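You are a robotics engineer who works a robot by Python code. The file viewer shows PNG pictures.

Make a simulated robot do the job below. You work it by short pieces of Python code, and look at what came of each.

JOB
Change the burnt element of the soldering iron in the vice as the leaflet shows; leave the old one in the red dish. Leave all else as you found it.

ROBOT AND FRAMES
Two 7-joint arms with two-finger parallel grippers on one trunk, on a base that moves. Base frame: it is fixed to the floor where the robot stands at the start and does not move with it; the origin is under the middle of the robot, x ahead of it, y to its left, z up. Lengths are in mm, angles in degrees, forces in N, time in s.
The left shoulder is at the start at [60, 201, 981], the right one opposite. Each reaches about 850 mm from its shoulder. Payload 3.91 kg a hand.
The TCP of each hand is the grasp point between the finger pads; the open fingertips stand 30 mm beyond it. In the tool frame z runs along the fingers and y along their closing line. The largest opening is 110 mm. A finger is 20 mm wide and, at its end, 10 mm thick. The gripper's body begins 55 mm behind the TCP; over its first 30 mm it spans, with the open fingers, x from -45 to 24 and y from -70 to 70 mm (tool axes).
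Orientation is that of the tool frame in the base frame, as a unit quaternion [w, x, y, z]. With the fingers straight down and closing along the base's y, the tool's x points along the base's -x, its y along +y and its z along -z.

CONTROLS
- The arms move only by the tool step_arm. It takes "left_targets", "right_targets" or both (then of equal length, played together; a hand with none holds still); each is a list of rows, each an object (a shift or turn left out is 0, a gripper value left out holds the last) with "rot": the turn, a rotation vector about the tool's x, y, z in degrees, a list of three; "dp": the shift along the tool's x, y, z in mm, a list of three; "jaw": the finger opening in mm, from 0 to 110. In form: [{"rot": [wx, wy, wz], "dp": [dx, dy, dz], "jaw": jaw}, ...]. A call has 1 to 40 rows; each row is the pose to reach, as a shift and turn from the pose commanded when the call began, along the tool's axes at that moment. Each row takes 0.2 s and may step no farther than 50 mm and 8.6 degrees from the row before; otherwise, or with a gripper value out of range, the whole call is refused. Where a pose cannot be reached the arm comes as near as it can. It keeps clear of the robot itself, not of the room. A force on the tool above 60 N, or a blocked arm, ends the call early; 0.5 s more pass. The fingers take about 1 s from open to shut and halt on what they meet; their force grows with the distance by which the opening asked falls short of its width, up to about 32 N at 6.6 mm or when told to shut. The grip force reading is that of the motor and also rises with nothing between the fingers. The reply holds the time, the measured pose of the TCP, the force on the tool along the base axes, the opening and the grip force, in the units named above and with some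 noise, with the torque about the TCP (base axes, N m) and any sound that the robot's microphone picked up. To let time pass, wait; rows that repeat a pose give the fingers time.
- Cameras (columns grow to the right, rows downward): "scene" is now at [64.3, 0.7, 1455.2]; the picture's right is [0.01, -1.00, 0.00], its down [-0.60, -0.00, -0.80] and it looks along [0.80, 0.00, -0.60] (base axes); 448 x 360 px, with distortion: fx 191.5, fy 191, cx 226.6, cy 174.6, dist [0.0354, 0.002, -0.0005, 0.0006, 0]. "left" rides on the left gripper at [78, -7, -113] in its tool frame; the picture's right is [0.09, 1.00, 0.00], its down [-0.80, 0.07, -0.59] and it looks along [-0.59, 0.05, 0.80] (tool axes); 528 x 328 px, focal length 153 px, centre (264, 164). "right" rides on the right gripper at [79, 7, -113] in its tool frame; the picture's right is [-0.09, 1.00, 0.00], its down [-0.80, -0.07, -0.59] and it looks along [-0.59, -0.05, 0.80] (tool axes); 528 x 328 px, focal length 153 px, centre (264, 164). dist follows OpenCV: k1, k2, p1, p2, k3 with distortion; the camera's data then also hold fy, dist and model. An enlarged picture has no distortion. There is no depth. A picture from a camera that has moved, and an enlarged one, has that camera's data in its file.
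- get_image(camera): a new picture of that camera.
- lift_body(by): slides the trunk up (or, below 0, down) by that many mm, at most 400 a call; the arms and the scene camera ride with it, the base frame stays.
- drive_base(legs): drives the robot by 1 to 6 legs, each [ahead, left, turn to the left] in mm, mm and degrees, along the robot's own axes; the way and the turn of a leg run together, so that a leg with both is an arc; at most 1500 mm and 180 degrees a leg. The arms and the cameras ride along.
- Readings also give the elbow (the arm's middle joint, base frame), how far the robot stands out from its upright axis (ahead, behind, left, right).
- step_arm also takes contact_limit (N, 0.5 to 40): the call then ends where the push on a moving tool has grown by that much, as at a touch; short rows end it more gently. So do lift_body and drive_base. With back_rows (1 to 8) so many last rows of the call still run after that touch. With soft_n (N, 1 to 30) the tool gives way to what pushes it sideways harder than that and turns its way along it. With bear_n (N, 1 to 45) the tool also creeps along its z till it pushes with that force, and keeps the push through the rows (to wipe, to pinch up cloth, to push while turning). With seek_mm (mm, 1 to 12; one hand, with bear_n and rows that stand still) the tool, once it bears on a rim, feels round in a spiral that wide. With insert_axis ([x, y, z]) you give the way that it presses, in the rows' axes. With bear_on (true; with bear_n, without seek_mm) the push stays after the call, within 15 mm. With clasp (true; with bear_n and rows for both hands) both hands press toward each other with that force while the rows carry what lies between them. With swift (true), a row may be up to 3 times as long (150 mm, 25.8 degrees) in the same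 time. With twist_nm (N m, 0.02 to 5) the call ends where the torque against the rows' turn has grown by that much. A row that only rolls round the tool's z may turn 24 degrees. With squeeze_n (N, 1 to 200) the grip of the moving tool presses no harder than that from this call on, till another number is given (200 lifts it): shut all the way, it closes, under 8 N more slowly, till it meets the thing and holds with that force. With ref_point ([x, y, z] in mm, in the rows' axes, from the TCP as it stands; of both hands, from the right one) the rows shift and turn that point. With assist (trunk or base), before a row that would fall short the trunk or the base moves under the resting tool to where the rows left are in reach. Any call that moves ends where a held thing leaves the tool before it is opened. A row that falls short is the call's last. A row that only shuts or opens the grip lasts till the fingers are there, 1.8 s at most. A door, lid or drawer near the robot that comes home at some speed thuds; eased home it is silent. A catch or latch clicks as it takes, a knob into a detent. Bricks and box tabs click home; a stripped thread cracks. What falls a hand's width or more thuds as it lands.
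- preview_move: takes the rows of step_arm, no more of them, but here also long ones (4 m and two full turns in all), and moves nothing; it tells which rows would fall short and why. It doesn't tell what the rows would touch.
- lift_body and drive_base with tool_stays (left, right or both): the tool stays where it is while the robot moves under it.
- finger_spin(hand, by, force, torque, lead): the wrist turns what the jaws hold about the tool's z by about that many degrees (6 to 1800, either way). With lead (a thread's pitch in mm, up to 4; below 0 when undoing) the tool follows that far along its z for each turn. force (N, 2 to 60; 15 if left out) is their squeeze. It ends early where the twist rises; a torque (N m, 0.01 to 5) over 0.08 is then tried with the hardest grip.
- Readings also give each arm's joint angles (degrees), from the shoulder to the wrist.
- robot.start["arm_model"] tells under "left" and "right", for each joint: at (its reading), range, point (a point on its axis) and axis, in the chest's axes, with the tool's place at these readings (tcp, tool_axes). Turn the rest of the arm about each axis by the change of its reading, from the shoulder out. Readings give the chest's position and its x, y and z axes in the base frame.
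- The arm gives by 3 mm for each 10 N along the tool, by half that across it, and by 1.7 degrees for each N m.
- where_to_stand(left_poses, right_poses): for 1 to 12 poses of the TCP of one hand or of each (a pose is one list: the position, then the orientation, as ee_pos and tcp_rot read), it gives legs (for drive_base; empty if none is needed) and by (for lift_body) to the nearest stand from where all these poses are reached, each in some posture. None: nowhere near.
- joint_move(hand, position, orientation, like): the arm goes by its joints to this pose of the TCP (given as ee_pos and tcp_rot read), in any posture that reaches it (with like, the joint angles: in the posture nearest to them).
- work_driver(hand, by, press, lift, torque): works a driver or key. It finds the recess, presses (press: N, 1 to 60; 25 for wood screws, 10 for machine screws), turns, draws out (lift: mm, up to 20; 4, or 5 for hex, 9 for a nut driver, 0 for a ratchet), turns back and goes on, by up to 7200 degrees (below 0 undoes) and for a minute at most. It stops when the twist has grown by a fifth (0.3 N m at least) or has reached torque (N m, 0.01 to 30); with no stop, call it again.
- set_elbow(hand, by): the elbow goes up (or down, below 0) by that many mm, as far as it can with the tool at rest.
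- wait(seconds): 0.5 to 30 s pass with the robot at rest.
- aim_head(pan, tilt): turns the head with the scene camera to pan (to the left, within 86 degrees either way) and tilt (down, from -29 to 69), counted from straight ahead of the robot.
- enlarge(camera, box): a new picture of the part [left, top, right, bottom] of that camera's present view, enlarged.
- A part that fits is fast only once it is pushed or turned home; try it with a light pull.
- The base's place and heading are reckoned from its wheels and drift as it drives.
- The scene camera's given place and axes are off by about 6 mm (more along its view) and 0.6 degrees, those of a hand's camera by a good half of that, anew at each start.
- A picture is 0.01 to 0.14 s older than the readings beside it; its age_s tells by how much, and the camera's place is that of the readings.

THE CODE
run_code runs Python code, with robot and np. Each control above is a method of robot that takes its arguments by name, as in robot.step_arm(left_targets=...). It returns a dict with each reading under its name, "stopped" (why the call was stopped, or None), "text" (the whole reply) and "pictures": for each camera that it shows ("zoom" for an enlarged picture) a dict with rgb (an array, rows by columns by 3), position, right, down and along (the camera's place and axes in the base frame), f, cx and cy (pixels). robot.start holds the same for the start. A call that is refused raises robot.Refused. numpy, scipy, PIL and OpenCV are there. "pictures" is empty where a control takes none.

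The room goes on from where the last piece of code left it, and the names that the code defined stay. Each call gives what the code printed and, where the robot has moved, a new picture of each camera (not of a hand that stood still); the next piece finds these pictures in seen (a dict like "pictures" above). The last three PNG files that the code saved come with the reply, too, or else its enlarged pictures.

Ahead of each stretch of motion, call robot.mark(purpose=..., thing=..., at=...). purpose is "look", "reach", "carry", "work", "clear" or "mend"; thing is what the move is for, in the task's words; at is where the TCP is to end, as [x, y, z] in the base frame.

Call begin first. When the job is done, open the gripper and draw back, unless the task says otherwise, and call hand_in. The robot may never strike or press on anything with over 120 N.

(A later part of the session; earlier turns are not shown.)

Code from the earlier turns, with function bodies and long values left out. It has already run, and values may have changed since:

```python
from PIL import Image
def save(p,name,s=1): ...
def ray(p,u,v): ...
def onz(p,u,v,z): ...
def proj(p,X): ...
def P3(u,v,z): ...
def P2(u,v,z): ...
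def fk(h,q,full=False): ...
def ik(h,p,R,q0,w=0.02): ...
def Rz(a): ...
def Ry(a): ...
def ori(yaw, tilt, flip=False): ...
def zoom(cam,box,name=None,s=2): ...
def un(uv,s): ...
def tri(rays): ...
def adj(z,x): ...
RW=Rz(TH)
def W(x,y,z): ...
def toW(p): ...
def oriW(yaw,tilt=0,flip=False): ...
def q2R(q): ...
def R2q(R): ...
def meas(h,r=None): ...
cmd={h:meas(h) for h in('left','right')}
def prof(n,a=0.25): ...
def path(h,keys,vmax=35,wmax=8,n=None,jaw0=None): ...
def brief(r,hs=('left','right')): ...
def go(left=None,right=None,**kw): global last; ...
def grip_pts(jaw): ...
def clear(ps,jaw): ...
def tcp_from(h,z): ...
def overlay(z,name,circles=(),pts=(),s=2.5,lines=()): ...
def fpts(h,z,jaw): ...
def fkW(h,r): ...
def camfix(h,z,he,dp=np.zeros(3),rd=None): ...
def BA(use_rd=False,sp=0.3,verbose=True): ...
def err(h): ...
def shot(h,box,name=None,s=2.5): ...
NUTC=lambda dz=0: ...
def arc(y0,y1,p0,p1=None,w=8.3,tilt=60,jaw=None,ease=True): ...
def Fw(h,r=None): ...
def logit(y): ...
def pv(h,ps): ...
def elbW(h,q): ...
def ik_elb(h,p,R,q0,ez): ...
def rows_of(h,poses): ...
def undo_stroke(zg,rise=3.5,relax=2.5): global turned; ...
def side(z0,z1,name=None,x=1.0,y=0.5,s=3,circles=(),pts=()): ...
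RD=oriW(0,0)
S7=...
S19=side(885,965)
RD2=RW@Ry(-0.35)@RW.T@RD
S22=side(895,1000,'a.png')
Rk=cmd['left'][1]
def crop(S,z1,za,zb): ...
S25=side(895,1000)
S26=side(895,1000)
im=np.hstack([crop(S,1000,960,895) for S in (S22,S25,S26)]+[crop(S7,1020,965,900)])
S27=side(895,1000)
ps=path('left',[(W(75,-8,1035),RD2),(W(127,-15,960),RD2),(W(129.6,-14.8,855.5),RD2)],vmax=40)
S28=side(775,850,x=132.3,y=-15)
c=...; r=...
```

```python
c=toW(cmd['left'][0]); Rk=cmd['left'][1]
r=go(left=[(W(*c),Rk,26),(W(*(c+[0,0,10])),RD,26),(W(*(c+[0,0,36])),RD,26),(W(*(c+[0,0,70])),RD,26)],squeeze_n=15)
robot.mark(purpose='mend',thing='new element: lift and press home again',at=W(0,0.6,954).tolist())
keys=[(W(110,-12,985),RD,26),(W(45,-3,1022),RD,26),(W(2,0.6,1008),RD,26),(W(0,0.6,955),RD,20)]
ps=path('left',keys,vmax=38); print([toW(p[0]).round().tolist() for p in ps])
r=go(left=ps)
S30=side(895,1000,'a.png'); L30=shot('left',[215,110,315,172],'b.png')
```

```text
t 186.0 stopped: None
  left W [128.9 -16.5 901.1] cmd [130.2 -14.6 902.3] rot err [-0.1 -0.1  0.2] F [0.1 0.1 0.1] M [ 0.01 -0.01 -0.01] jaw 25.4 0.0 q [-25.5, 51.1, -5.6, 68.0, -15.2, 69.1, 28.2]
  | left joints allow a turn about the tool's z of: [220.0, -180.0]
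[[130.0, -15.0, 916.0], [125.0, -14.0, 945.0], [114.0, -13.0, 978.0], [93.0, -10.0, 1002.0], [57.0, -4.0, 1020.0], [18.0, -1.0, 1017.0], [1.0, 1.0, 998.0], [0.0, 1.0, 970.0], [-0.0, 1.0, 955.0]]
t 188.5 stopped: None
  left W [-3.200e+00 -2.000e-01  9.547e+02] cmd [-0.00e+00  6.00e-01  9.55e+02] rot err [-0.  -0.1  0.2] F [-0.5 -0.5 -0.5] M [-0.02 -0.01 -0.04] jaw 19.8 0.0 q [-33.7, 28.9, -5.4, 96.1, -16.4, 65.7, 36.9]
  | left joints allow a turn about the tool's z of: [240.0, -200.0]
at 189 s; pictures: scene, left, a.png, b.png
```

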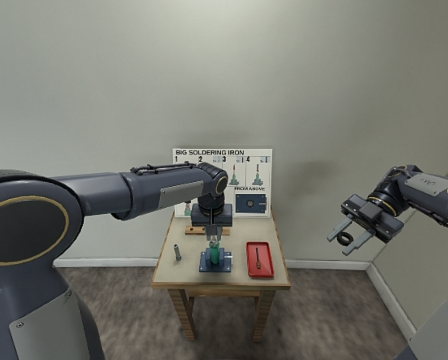

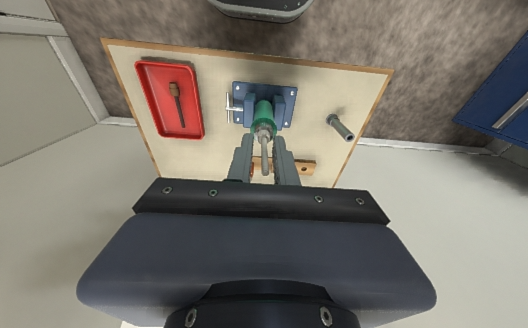

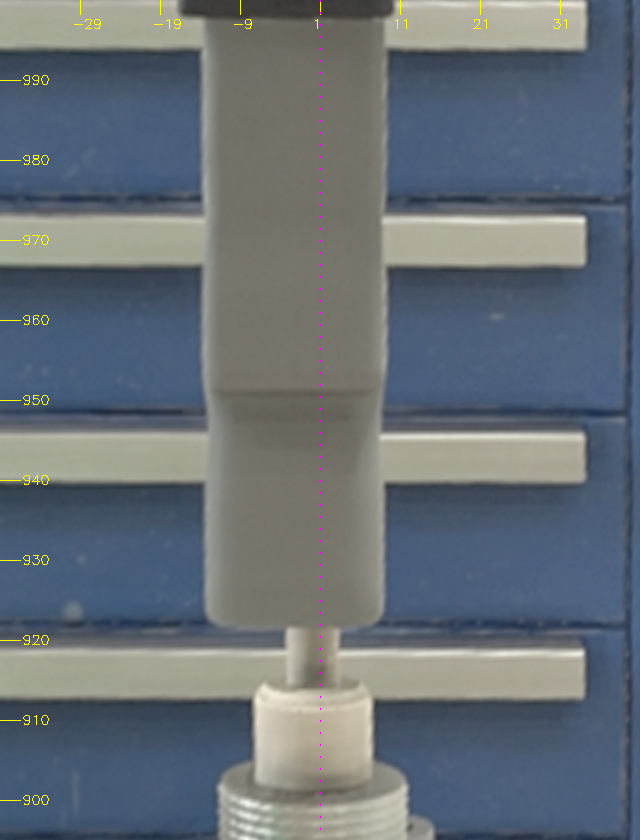

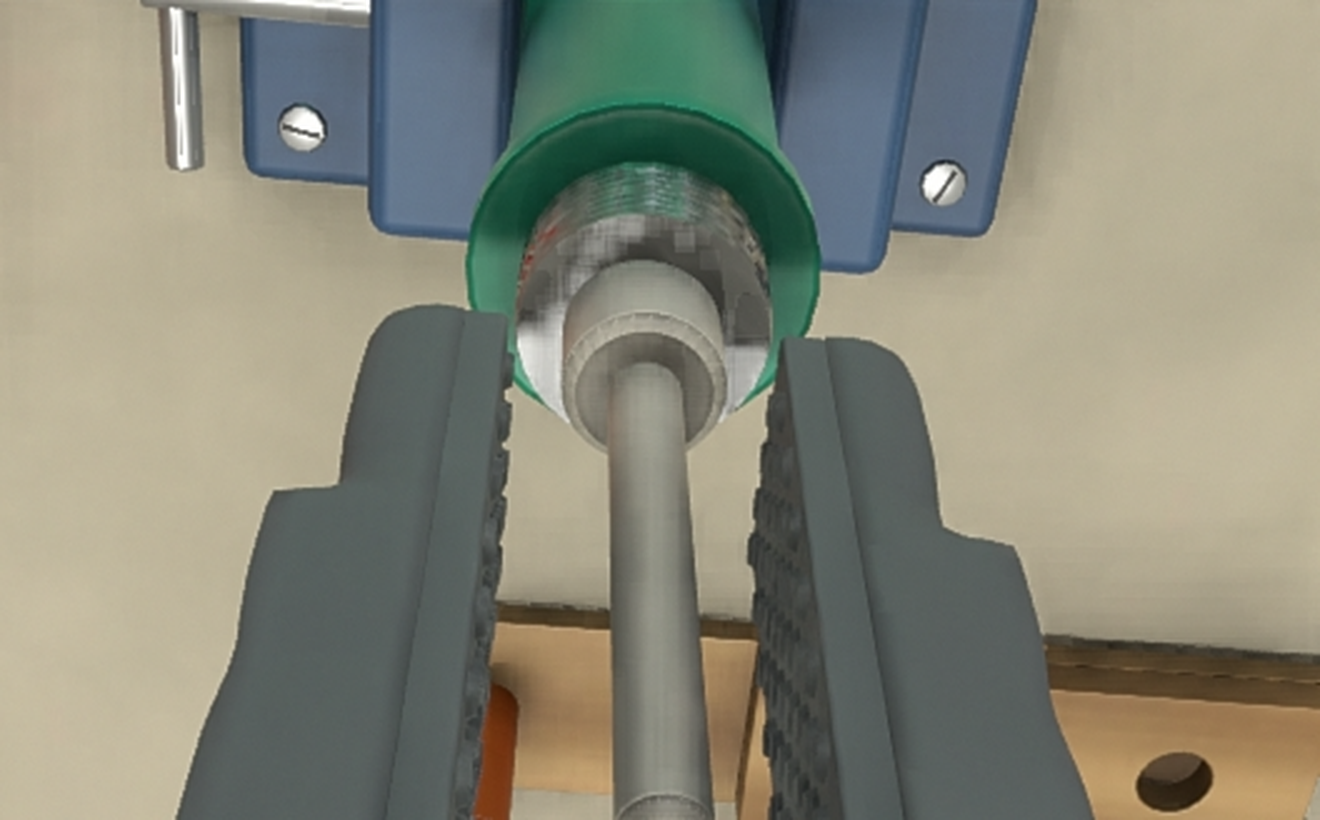

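```python
c=toW(cmd['left'][0])+[2.2,1.0,0]
r=go(left=[(W(*c),RD,13),(W(*c),RD,10),(W(*c),RD,0),(W(*c),RD,0),(W(*(c+[0,0,3])),RD,0),(W(*(c+[0,0,7])),RD,0),(W(*(c+[0,0,10.5])),RD,0)],squeeze_n=18)
S31=side(885,965,'a.png'); L31=shot('left',[215,110,315,172],'b.png')
```

```text
t 190.5 stopped: None
  left W [4.000e-01 1.800e+00 9.652e+02] cmd [  2.2   1.6 965.5] rot err [-0.  -0.2  0. ] F [ 0.1 -0.3 -0.1] M [ 0.01  0.04 -0.02] jaw 5.4 19.4 q [-33.6, 28.3, -5.3, 94.7, -16.4, 67.5, 36.3]
  | left joints allow a turn about the tool's z of: [240.0, -200.0]
at 190 s; pictures: scene, left, a.png, b.png
```

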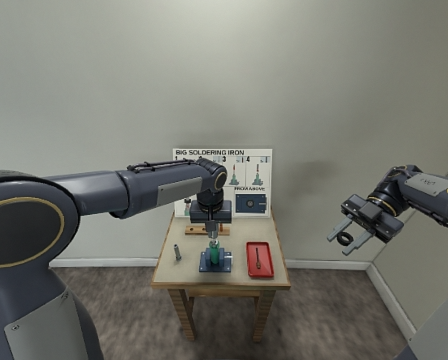

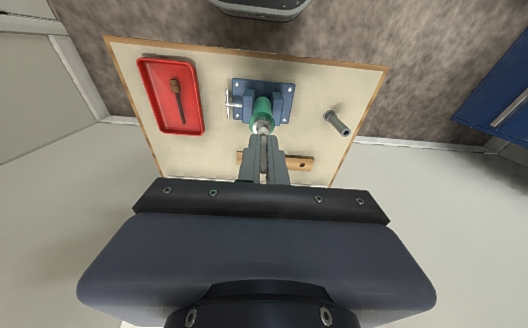

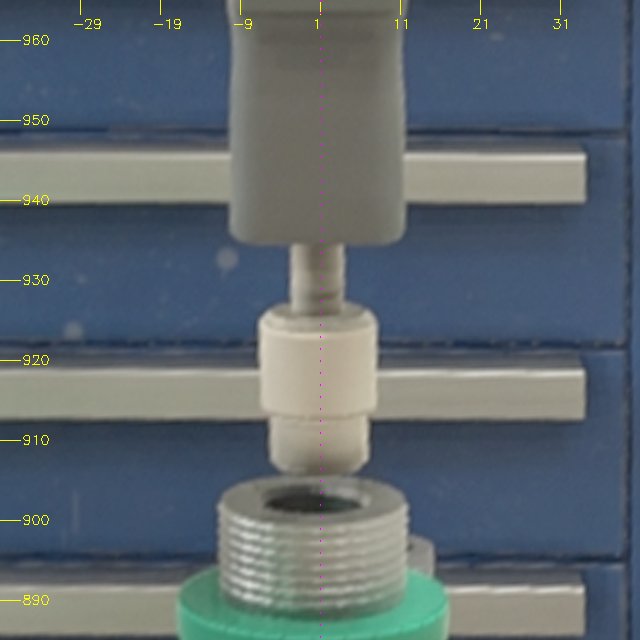

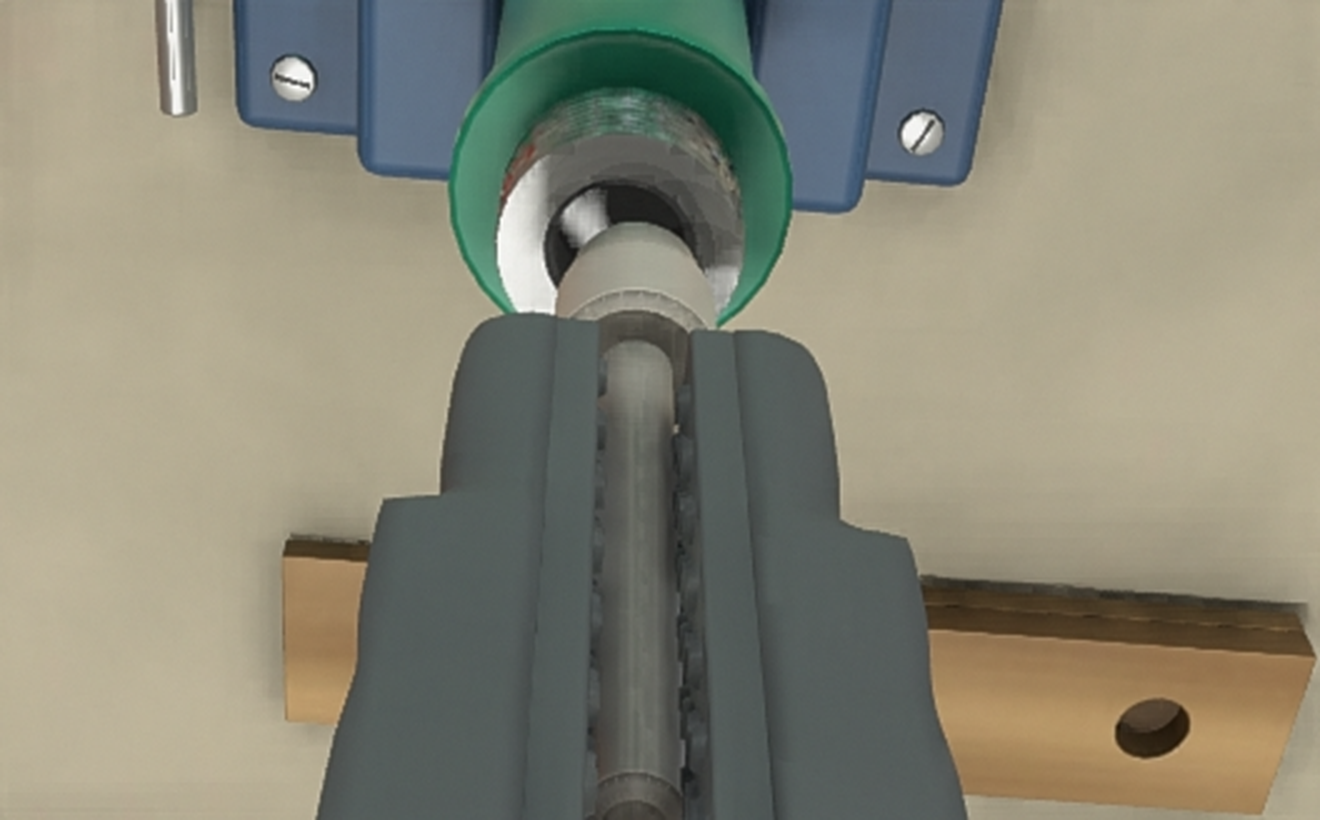

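```python
RD3=RW@Ry(0.5)@RW.T@RD
c=toW(cmd['left'][0])+[-0.25,-1.3,0]
r=go(left=[(W(*(c-[0,0,d])),RD3) for d in (1.5,3.5,5.5,7.5,9.5,11,12.3,13.3,14,14)],contact_limit=11)
S32=side(885,965); Image.fromarray(np.hstack([S19['im'],S32['im']])).save('a.png'); L32=shot('left',[215,110,315,172],'b.png')
```

```text
t 192.6 stopped: None
  left W [-3.000e-01 -5.000e-01  9.562e+02] cmd [1.900e+00 3.000e-01 9.515e+02] rot err [ 0.1 -0.   0. ] F [-3.4  2.9  9. ] M [-0.01  0.13 -0.04] jaw 5.4 19.9 q [-33.2, 29.6, -5.3, 95.0, -16.2, 66.4, 36.3]
  | left joints allow a turn about the tool's z of: [240.0, -200.0] | heard: snap
at 193 s; pictures: scene, left, a.png, b.png
```

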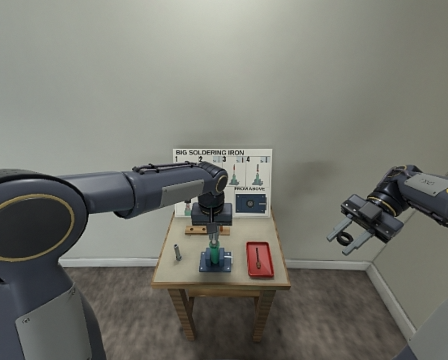

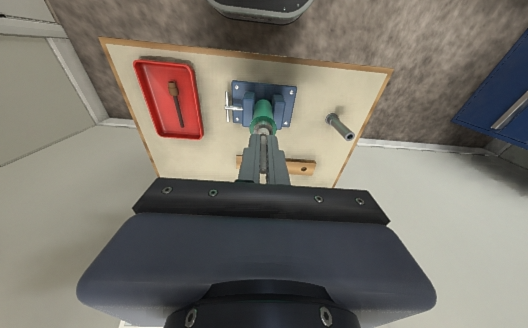

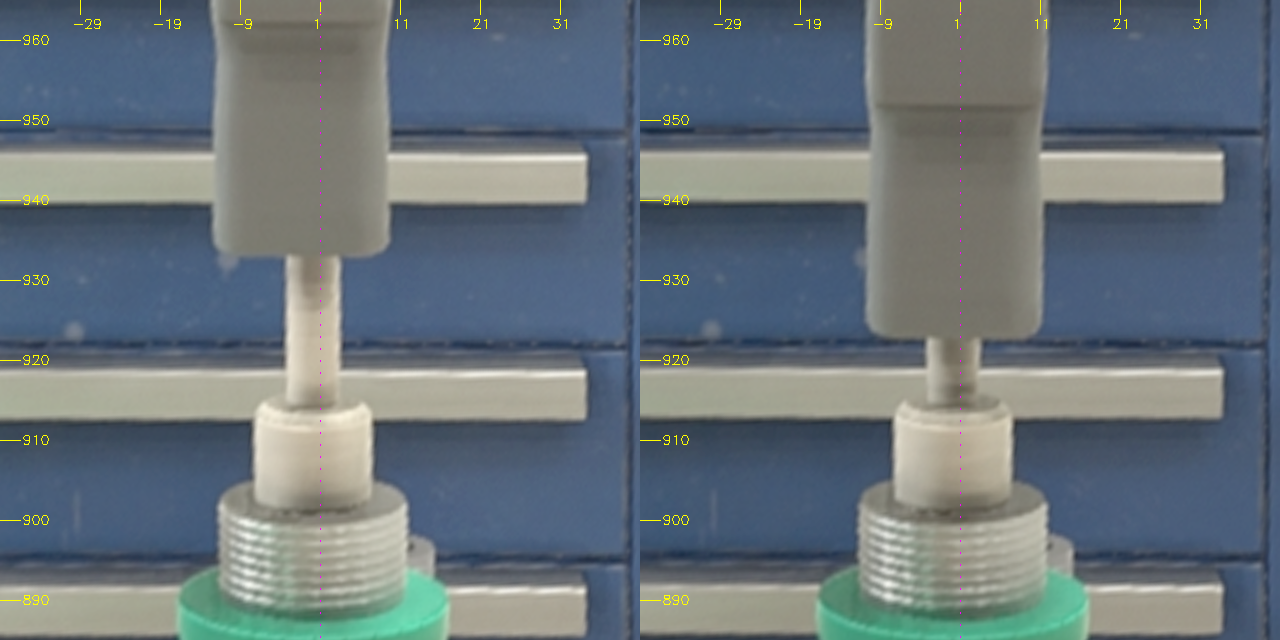

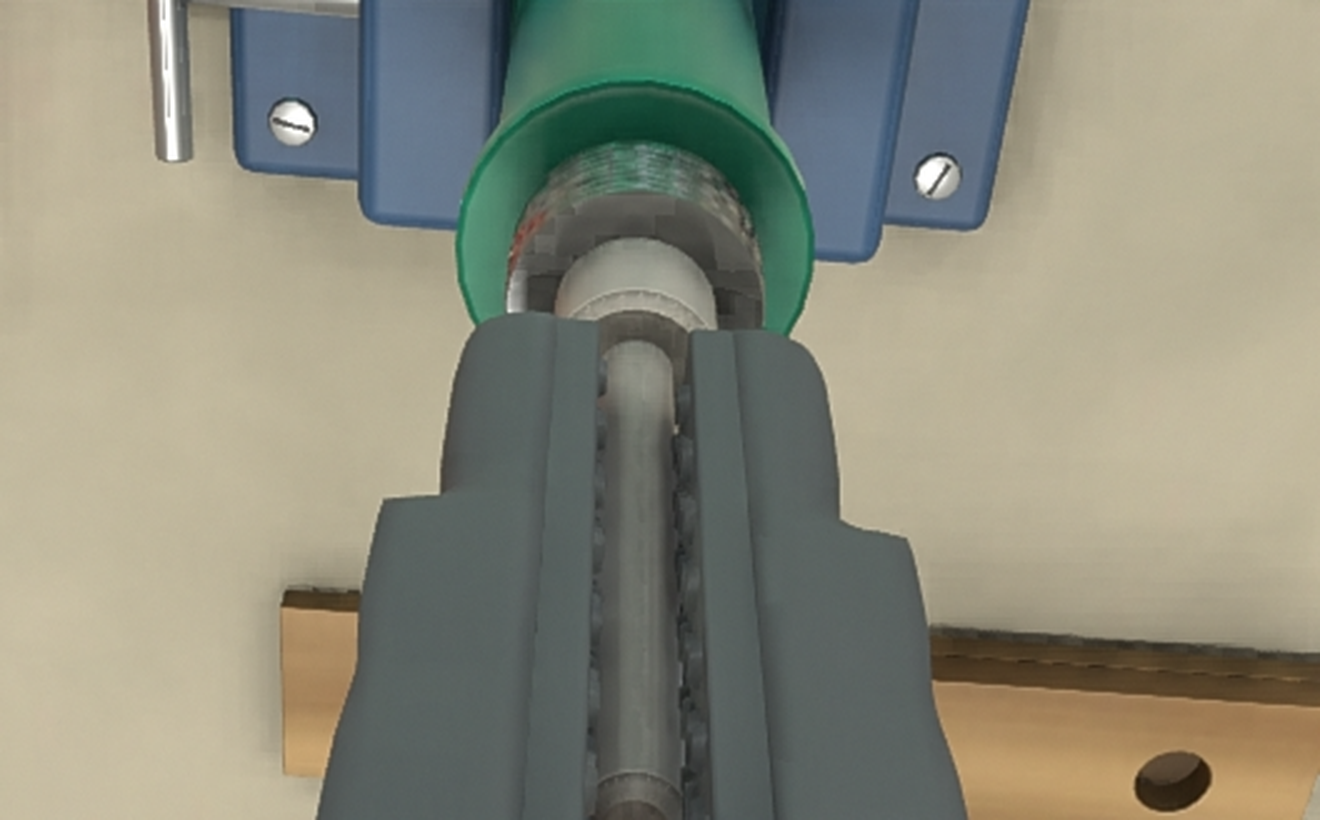

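```python
c=toW(cmd['left'][0])+[-0.5,0.45,4.2]
r=go(left=[(W(*(c-[0,0,2])),RD3)]+[(W(*c),RD3)]*3)
f=Fw('left')
if f[2]>-2:
    c=c+np.r_[f[:2]*0.12,min(1.3,0.3*(f[2]+3.5))]; r=go(left=[(W(*c),RD3)]*3)
S33=side(885,965); Image.fromarray(np.hstack([S32['im'],S33['im']])).save('a.png')
```

```text
t 193.5 stopped: None
  left W [-3.000e-01 -4.000e-01  9.562e+02] cmd [1.500e+00 7.000e-01 9.557e+02] rot err [-0.   0.1  0. ] F [-2.8  0.1  0.6] M [-0.03  0.02  0.02] jaw 5.4 19.8 q [-33.1, 29.5, -5.3, 95.2, -16.1, 66.4, 36.2]
  | left joints allow a turn about the tool's z of: [240.0, -200.0]
t 194.2 stopped: None
  left W [-3.000e-01 -4.000e-01  9.562e+02] cmd [1.100e+00 8.000e-01 9.569e+02] rot err [-0.   0.1  0. ] F [-2.9 -1.1 -3.3] M [-0.04 -0.    0.  ] jaw 5.4 18.8 q [-33.1, 29.5, -5.3, 95.2, -16.1, 66.4, 36.2]
  | left joints allow a turn about the tool's z of: [240.0, -200.0]
at 194 s; pictures: scene, a.png
```

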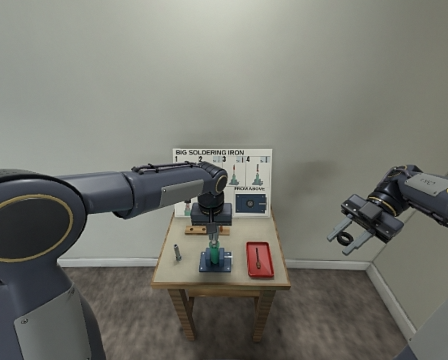

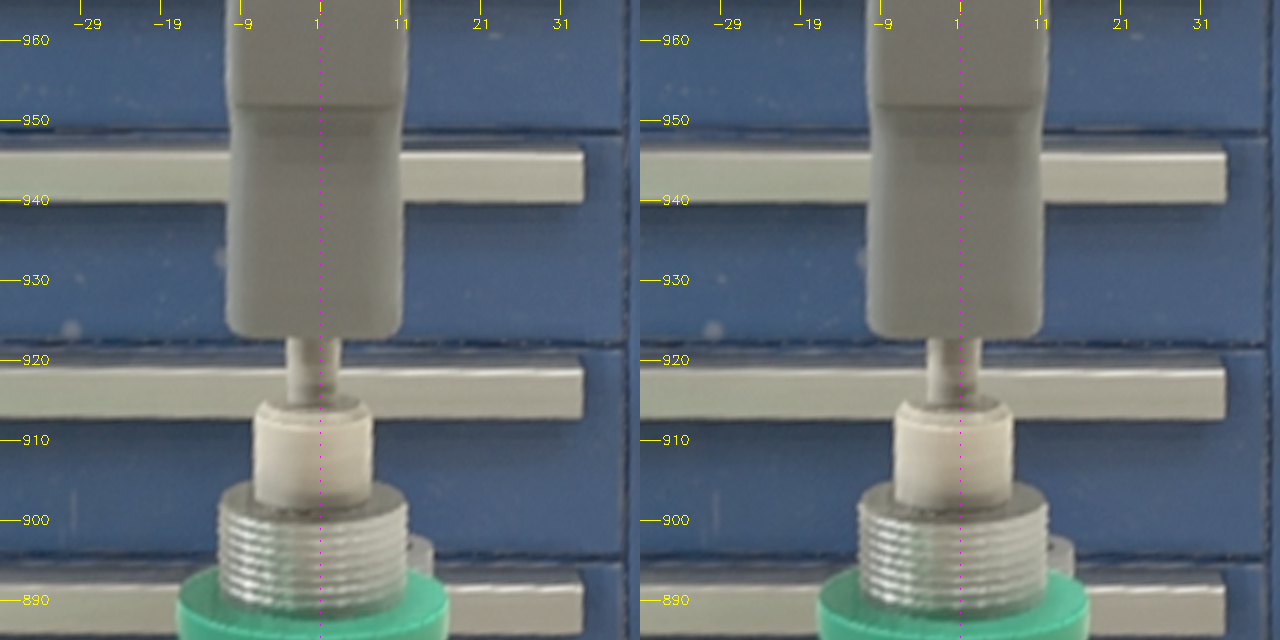

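```python
robot.mark(purpose='clear',thing='new element',at=W(0,0.6,1015).tolist())
c=toW(cmd['left'][0])+[-0.4,-0.15,-0.8]
r=go(left=[(W(*c),RD3,26),(W(*(c+[0,0,10])),RD,26),(W(*(c+[0,0,35])),RD,26),(W(*(c+[4,0,60])),RD,26)])
robot.mark(purpose='reach',thing='tip',at=W(129.6,-15,833).tolist())
keys=[(W(70,-8,1020),RD,26),(W(128,-14.5,950),RD,26),(W(130.5,-14.3,833),RD,22)]
r=go(left=path('left',keys,vmax=38))
S34=side(775,850,'a.png',x=132.3,y=-15); L34=shot('left',[215,110,315,172],'b.png')
```

```text
t 196.3 stopped: None
  left W [   6.9   -1.5 1016.5] cmd [4.7000e+00 6.0000e-01 1.0161e+03] rot err [0. 0. 0.] F [ 0.5 -1.1 -1. ] M [-0.02  0.01  0.01] jaw 26.6 0.1 q [-35.0, 26.8, -4.6, 87.1, -15.6, 77.0, 35.6]
  | left joints allow a turn about the tool's z of: [240.0, -200.0]
t 199.2 stopped: None
  left W [131.1 -14.4 833.1] cmd [130.5 -14.3 833. ] rot err [-0.2  0.   0.1] F [-0.1 -0.9 -0.4] M [ 0.01 -0.    0.  ] jaw 22.3 0.1 q [-23.2, 56.3, -6.2, 71.3, -15.6, 60.1, 28.1]
  | left joints allow a turn about the tool's z of: [220.0, -180.0]
at 199 s; pictures: scene, left, a.png, b.png
```

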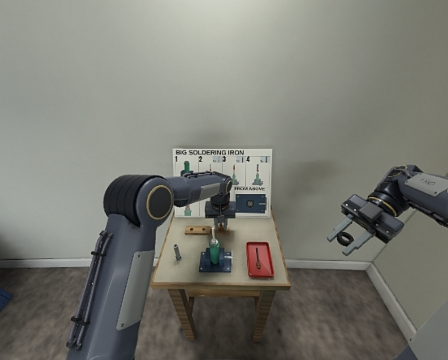

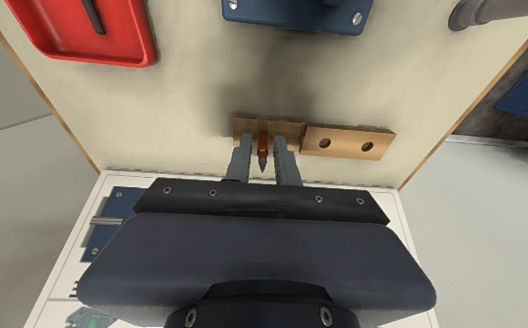

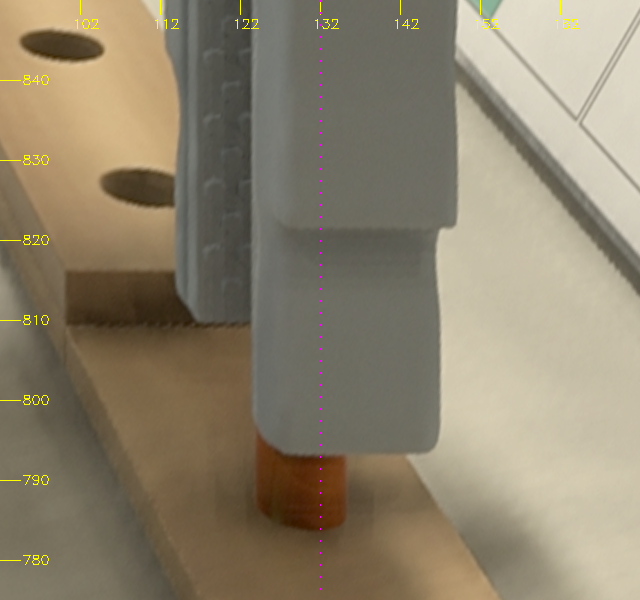

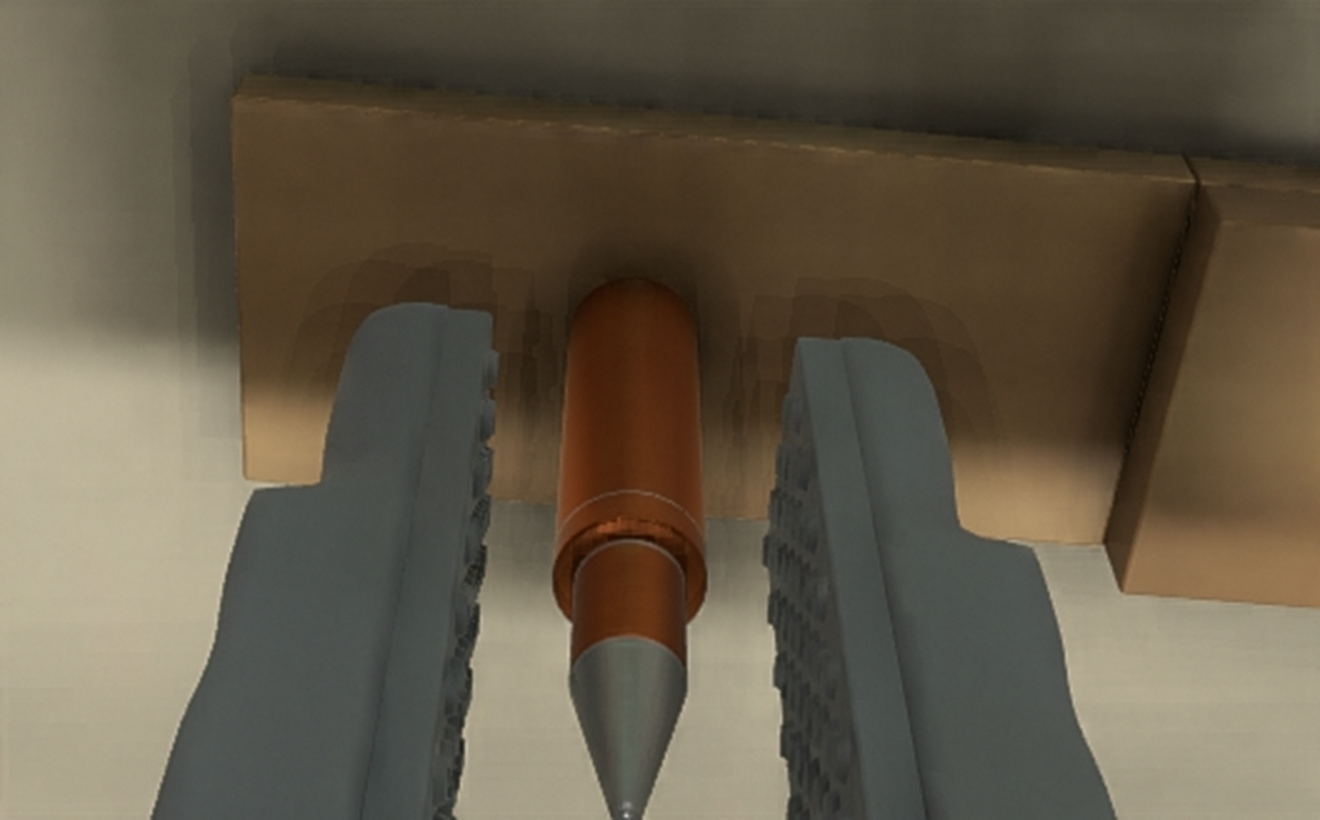

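```python
c=toW(cmd['left'][0])+[-1.0,-0.4,-0.3]
r=go(left=[(W(*c),RD,15),(W(*c),RD,0),(W(*c),RD,0),(W(*c),RD,0)],squeeze_n=15)
if np.linalg.norm(Fw('left'))<10:
    robot.mark(purpose='carry',thing='tip',at=W(0,0.6,985).tolist())
    c=c+np.r_[Fw('left')[:2]*0.15,0]
    r=go(left=[(W(*(c+[0,0,d])),RD) for d in (2,7,13,19,26)])
    if r['stopped'] is None:
        keys=[(W(122,-14,960),RD),(W(70,-7,1036),RD),(W(0.2,1.2,1027.5),RD)]
        r=go(left=path('left',keys,vmax=38))
        S35=side(940,1020,'a.png'); L35=shot('left',[220,105,308,160],'b.png')
```

```text
t 201.1 stopped: None
  left W [129.9 -14.9 832.6] cmd [129.5 -14.7 832.7] rot err [-0.1  0.1  0. ] F [-0.8  1.1  0.7] M [0.03 0.01 0.01] jaw 10.4 14.2 q [-23.4, 56.4, -6.4, 71.3, -15.6, 60.3, 28.3]
  | left joints allow a turn about the tool's z of: [220.0, -180.0]
t 203.3 stopped: None
  left W [129.3 -14.7 860.1] cmd [129.4 -14.5 858.7] rot err [-0.1  0.2  0. ] F [-0.2  0.3 -0.3] M [-0.03 -0.01  0.04] jaw 10.4 14.8 q [-24.2, 54.0, -6.1, 70.4, -15.3, 63.7, 28.0]
  | left joints allow a turn about the tool's z of: [220.0, -180.0]
t 205.7 stopped: None
  left W [  -1.5    3.3 1023.8] cmd [2.0000e-01 1.2000e+00 1.0275e+03] rot err [-0.1  0.1  0. ] F [-0.4  0.1  0. ] M [-0.   -0.01 -0.01] jaw 10.4 14.9 q [-35.5, 25.2, -5.0, 87.9, -15.3, 77.9, 35.4]
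  | left joints allow a turn about the tool's z of: [220.0, -200.0]
at 206 s; pictures: scene, left, a.png, b.png
```

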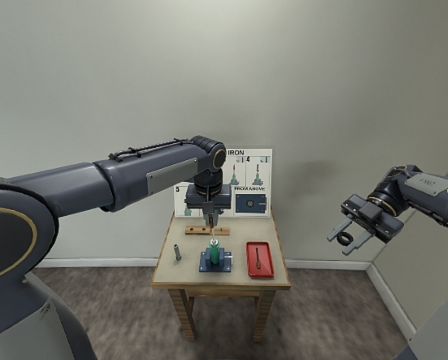

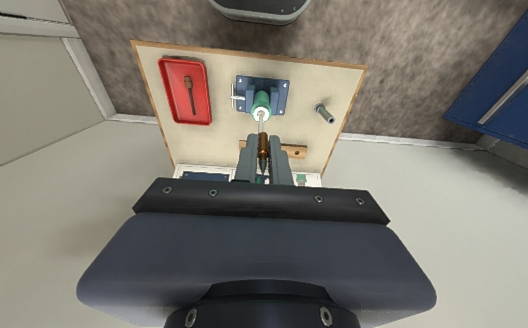

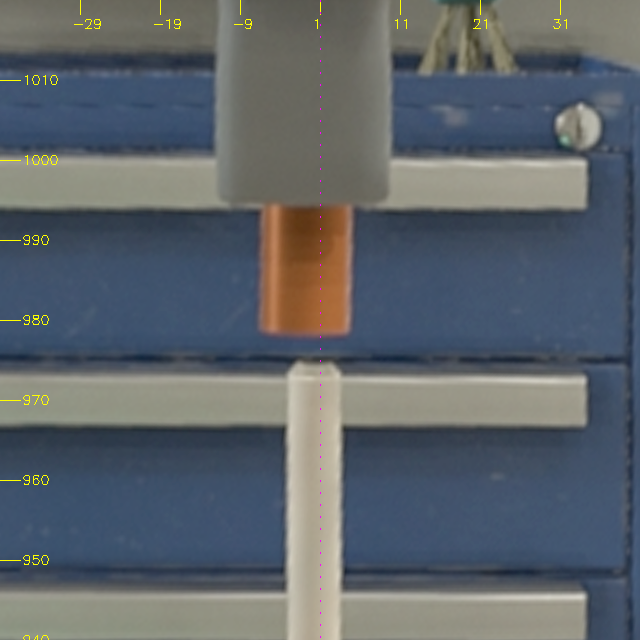

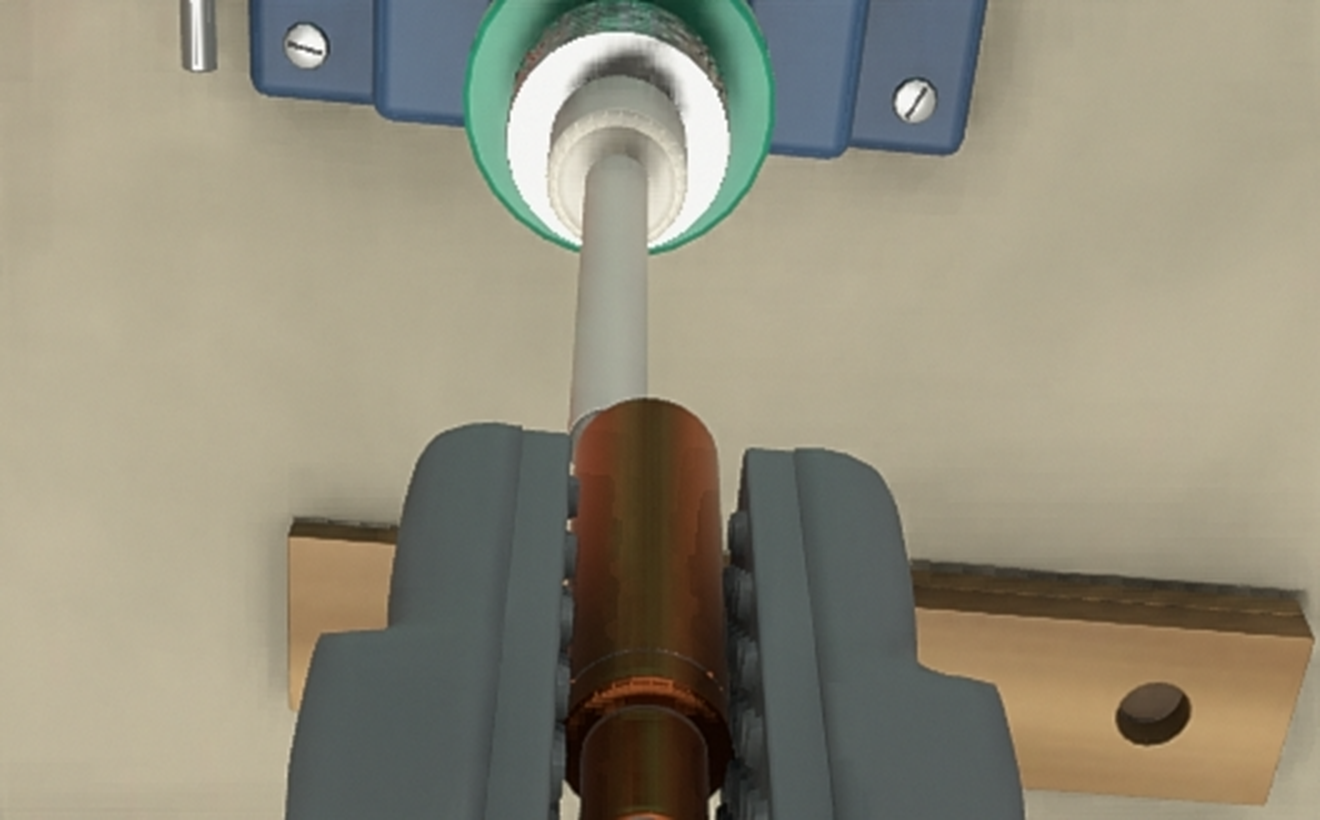

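```python
c=toW(cmd['left'][0])+[0.9,-2.3,-1.8]
r=go(left=[(W(*c),RD)],squeeze_n=2.5)
S35=side(940,1020,'a.png'); L35=shot('left',[220,105,308,160],'b.png')
```

```text
t 206.3 stopped: None
  left W [4.0000e-01 1.9000e+00 1.0235e+03] cmd [   1.1   -1.1 1025.7] rot err [-0.1  0.2  0. ] F [ 0.3 -0.1 -0.5] M [0.02 0.01 0.01] jaw 10.4 15.0 q [-35.5, 25.7, -4.9, 87.4, -15.2, 78.0, 35.5]
  | left joints allow a turn about the tool's z of: [240.0, -200.0]
at 206 s; pictures: scene, a.png, b.png
```

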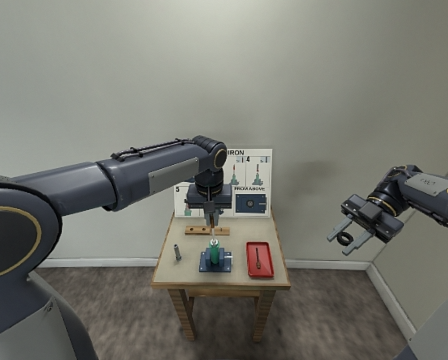

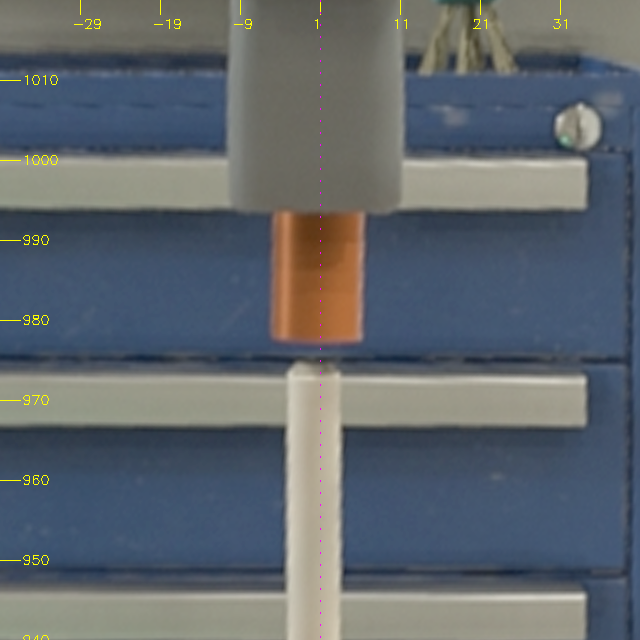

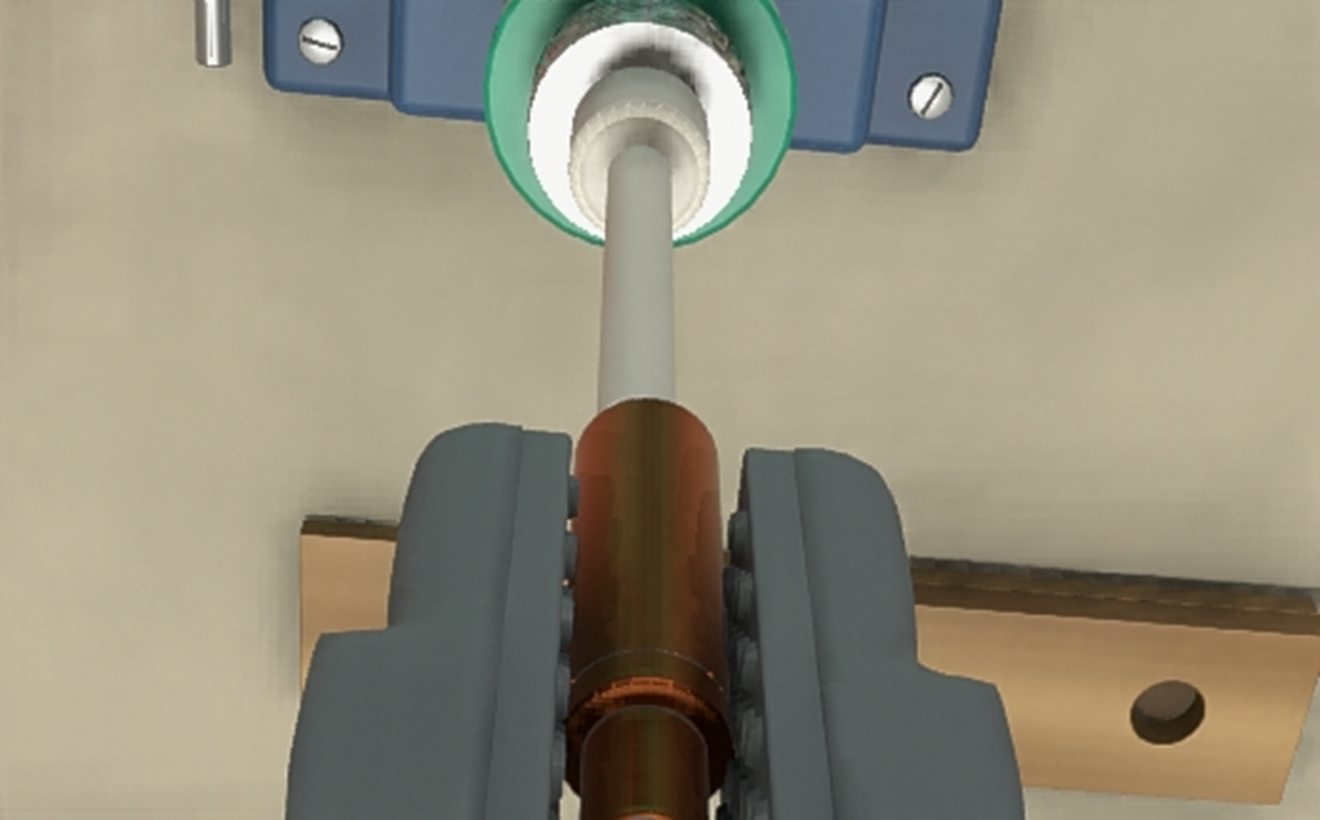

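```python
robot.mark(purpose='work',thing='tip: slide over the element',at=W(0,0.6,985).tolist())
c=toW(cmd['left'][0])+[-0.3,-0.6,0]
r=go(left=[(W(*(c-[0,0,d])),RD) for d in (0.7,2,4,6.5,9)],contact_limit=3,squeeze_n=2.5)
S36=side(900,1010); L36=shot('left',[220,105,308,160],'b.png'); Image.fromarray(S36['im']).save('a.png')
```

```text
t 207.9 stopped: stopped in row 5 (left hand): the force on the tool changed by as much as was asked; the commanded pose now lies on the row's line, as far along as the tool got
  left W [-1.10e+00 -4.00e-01  1.02e+03] cmd [-1.10e+00 -4.00e-01  1.02e+03] rot err [0. 0. 0.] F [-0.3 -0.6  0. ] M [-0.01  0.    0.01] jaw 10.4 14.3 q [-35.6, 26.0, -4.9, 87.9, -15.2, 77.3, 35.9]
  | left joints allow a turn about the tool's z of: [240.0, -200.0] | heard: pop | stopped in row 5 (left hand): the force on the tool changed by as much as was asked; the commanded pose now lies on the row's line, as far along as the tool got
at 208 s; pictures: scene, left, b.png, a.png
```

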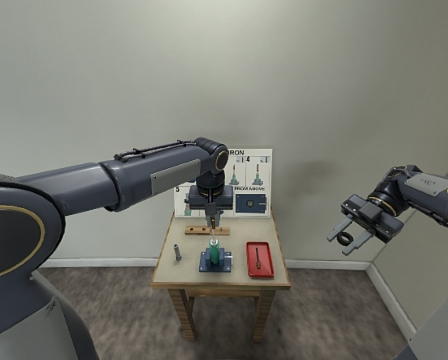

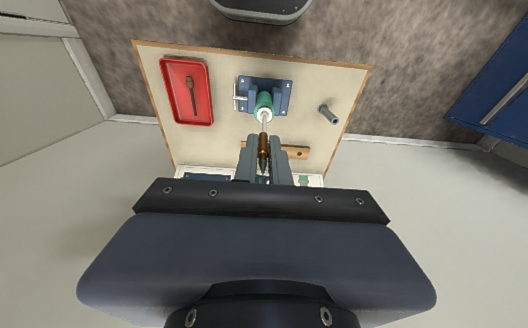

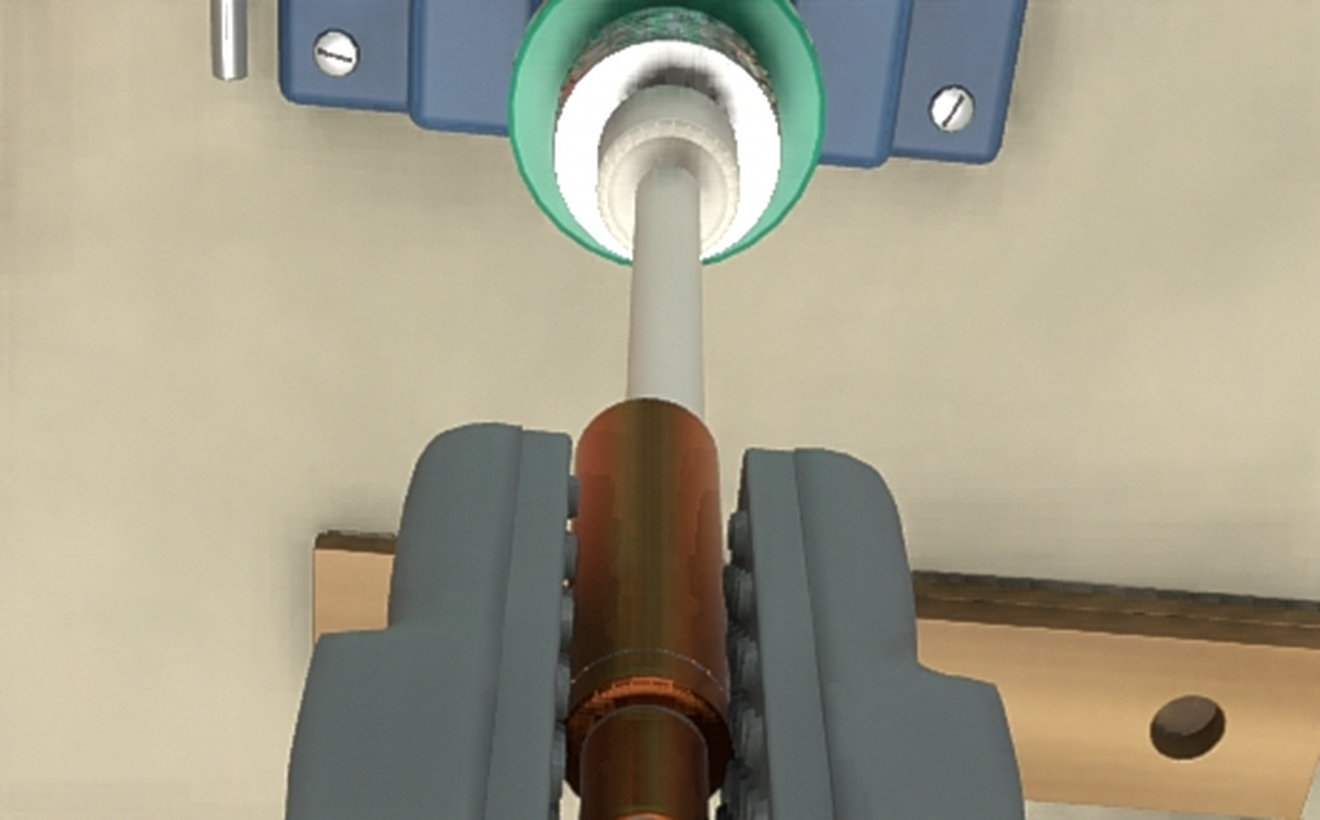

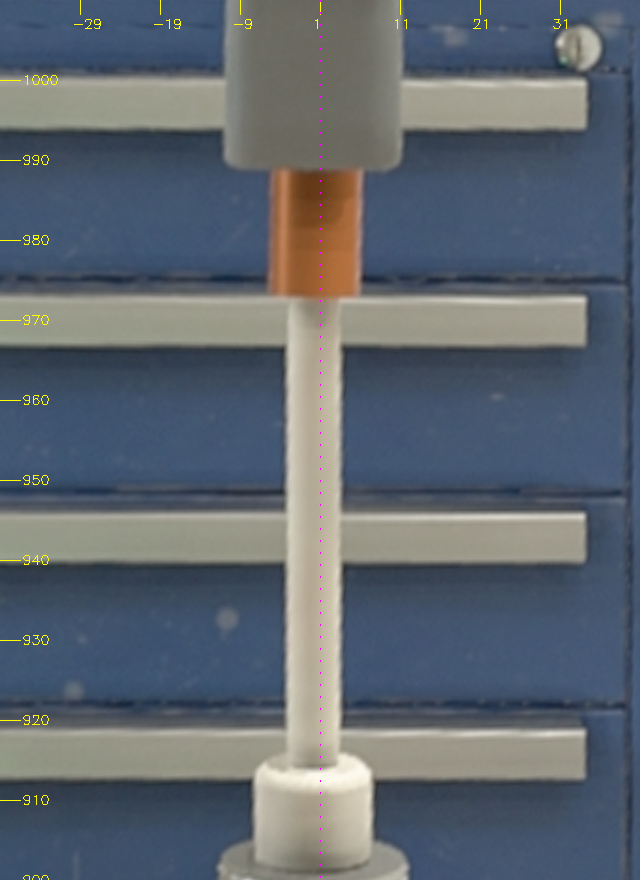

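```python
Rk=cmd['left'][1]
c=toW(cmd['left'][0])+[0,1.4,0]
r=go(left=[(W(*(c-[0,0,d])),Rk) for d in (0.2,1.5,4,8,13,18,23,28,31.5,33.5,35,36.5)],contact_limit=6)
S37=side(895,1000,'a.png'); L37=shot('left',[220,105,308,160],'b.png')
```

```text
t 211.0 stopped: stopped in row 12 (left hand): the force on the tool changed by as much as was asked; the commanded pose now lies on the row's line, as far along as the tool got
  left W [7.000e-01 2.000e-01 9.844e+02] cmd [7.000e-01 2.000e-01 9.844e+02] rot err [0. 0. 0.] F [ 0.5 -0.9 -0.2] M [-0.03 -0.01  0.03] jaw 10.4 14.2 q [-34.4, 27.5, -5.3, 92.2, -15.7, 71.2, 36.0]
  | left joints allow a turn about the tool's z of: [250.0, -200.0] | stopped in row 12 (left hand): the force on the tool changed by as much as was asked; the commanded pose now lies on the row's line, as far along as the tool got
at 211 s; pictures: scene, left, a.png, b.png
```

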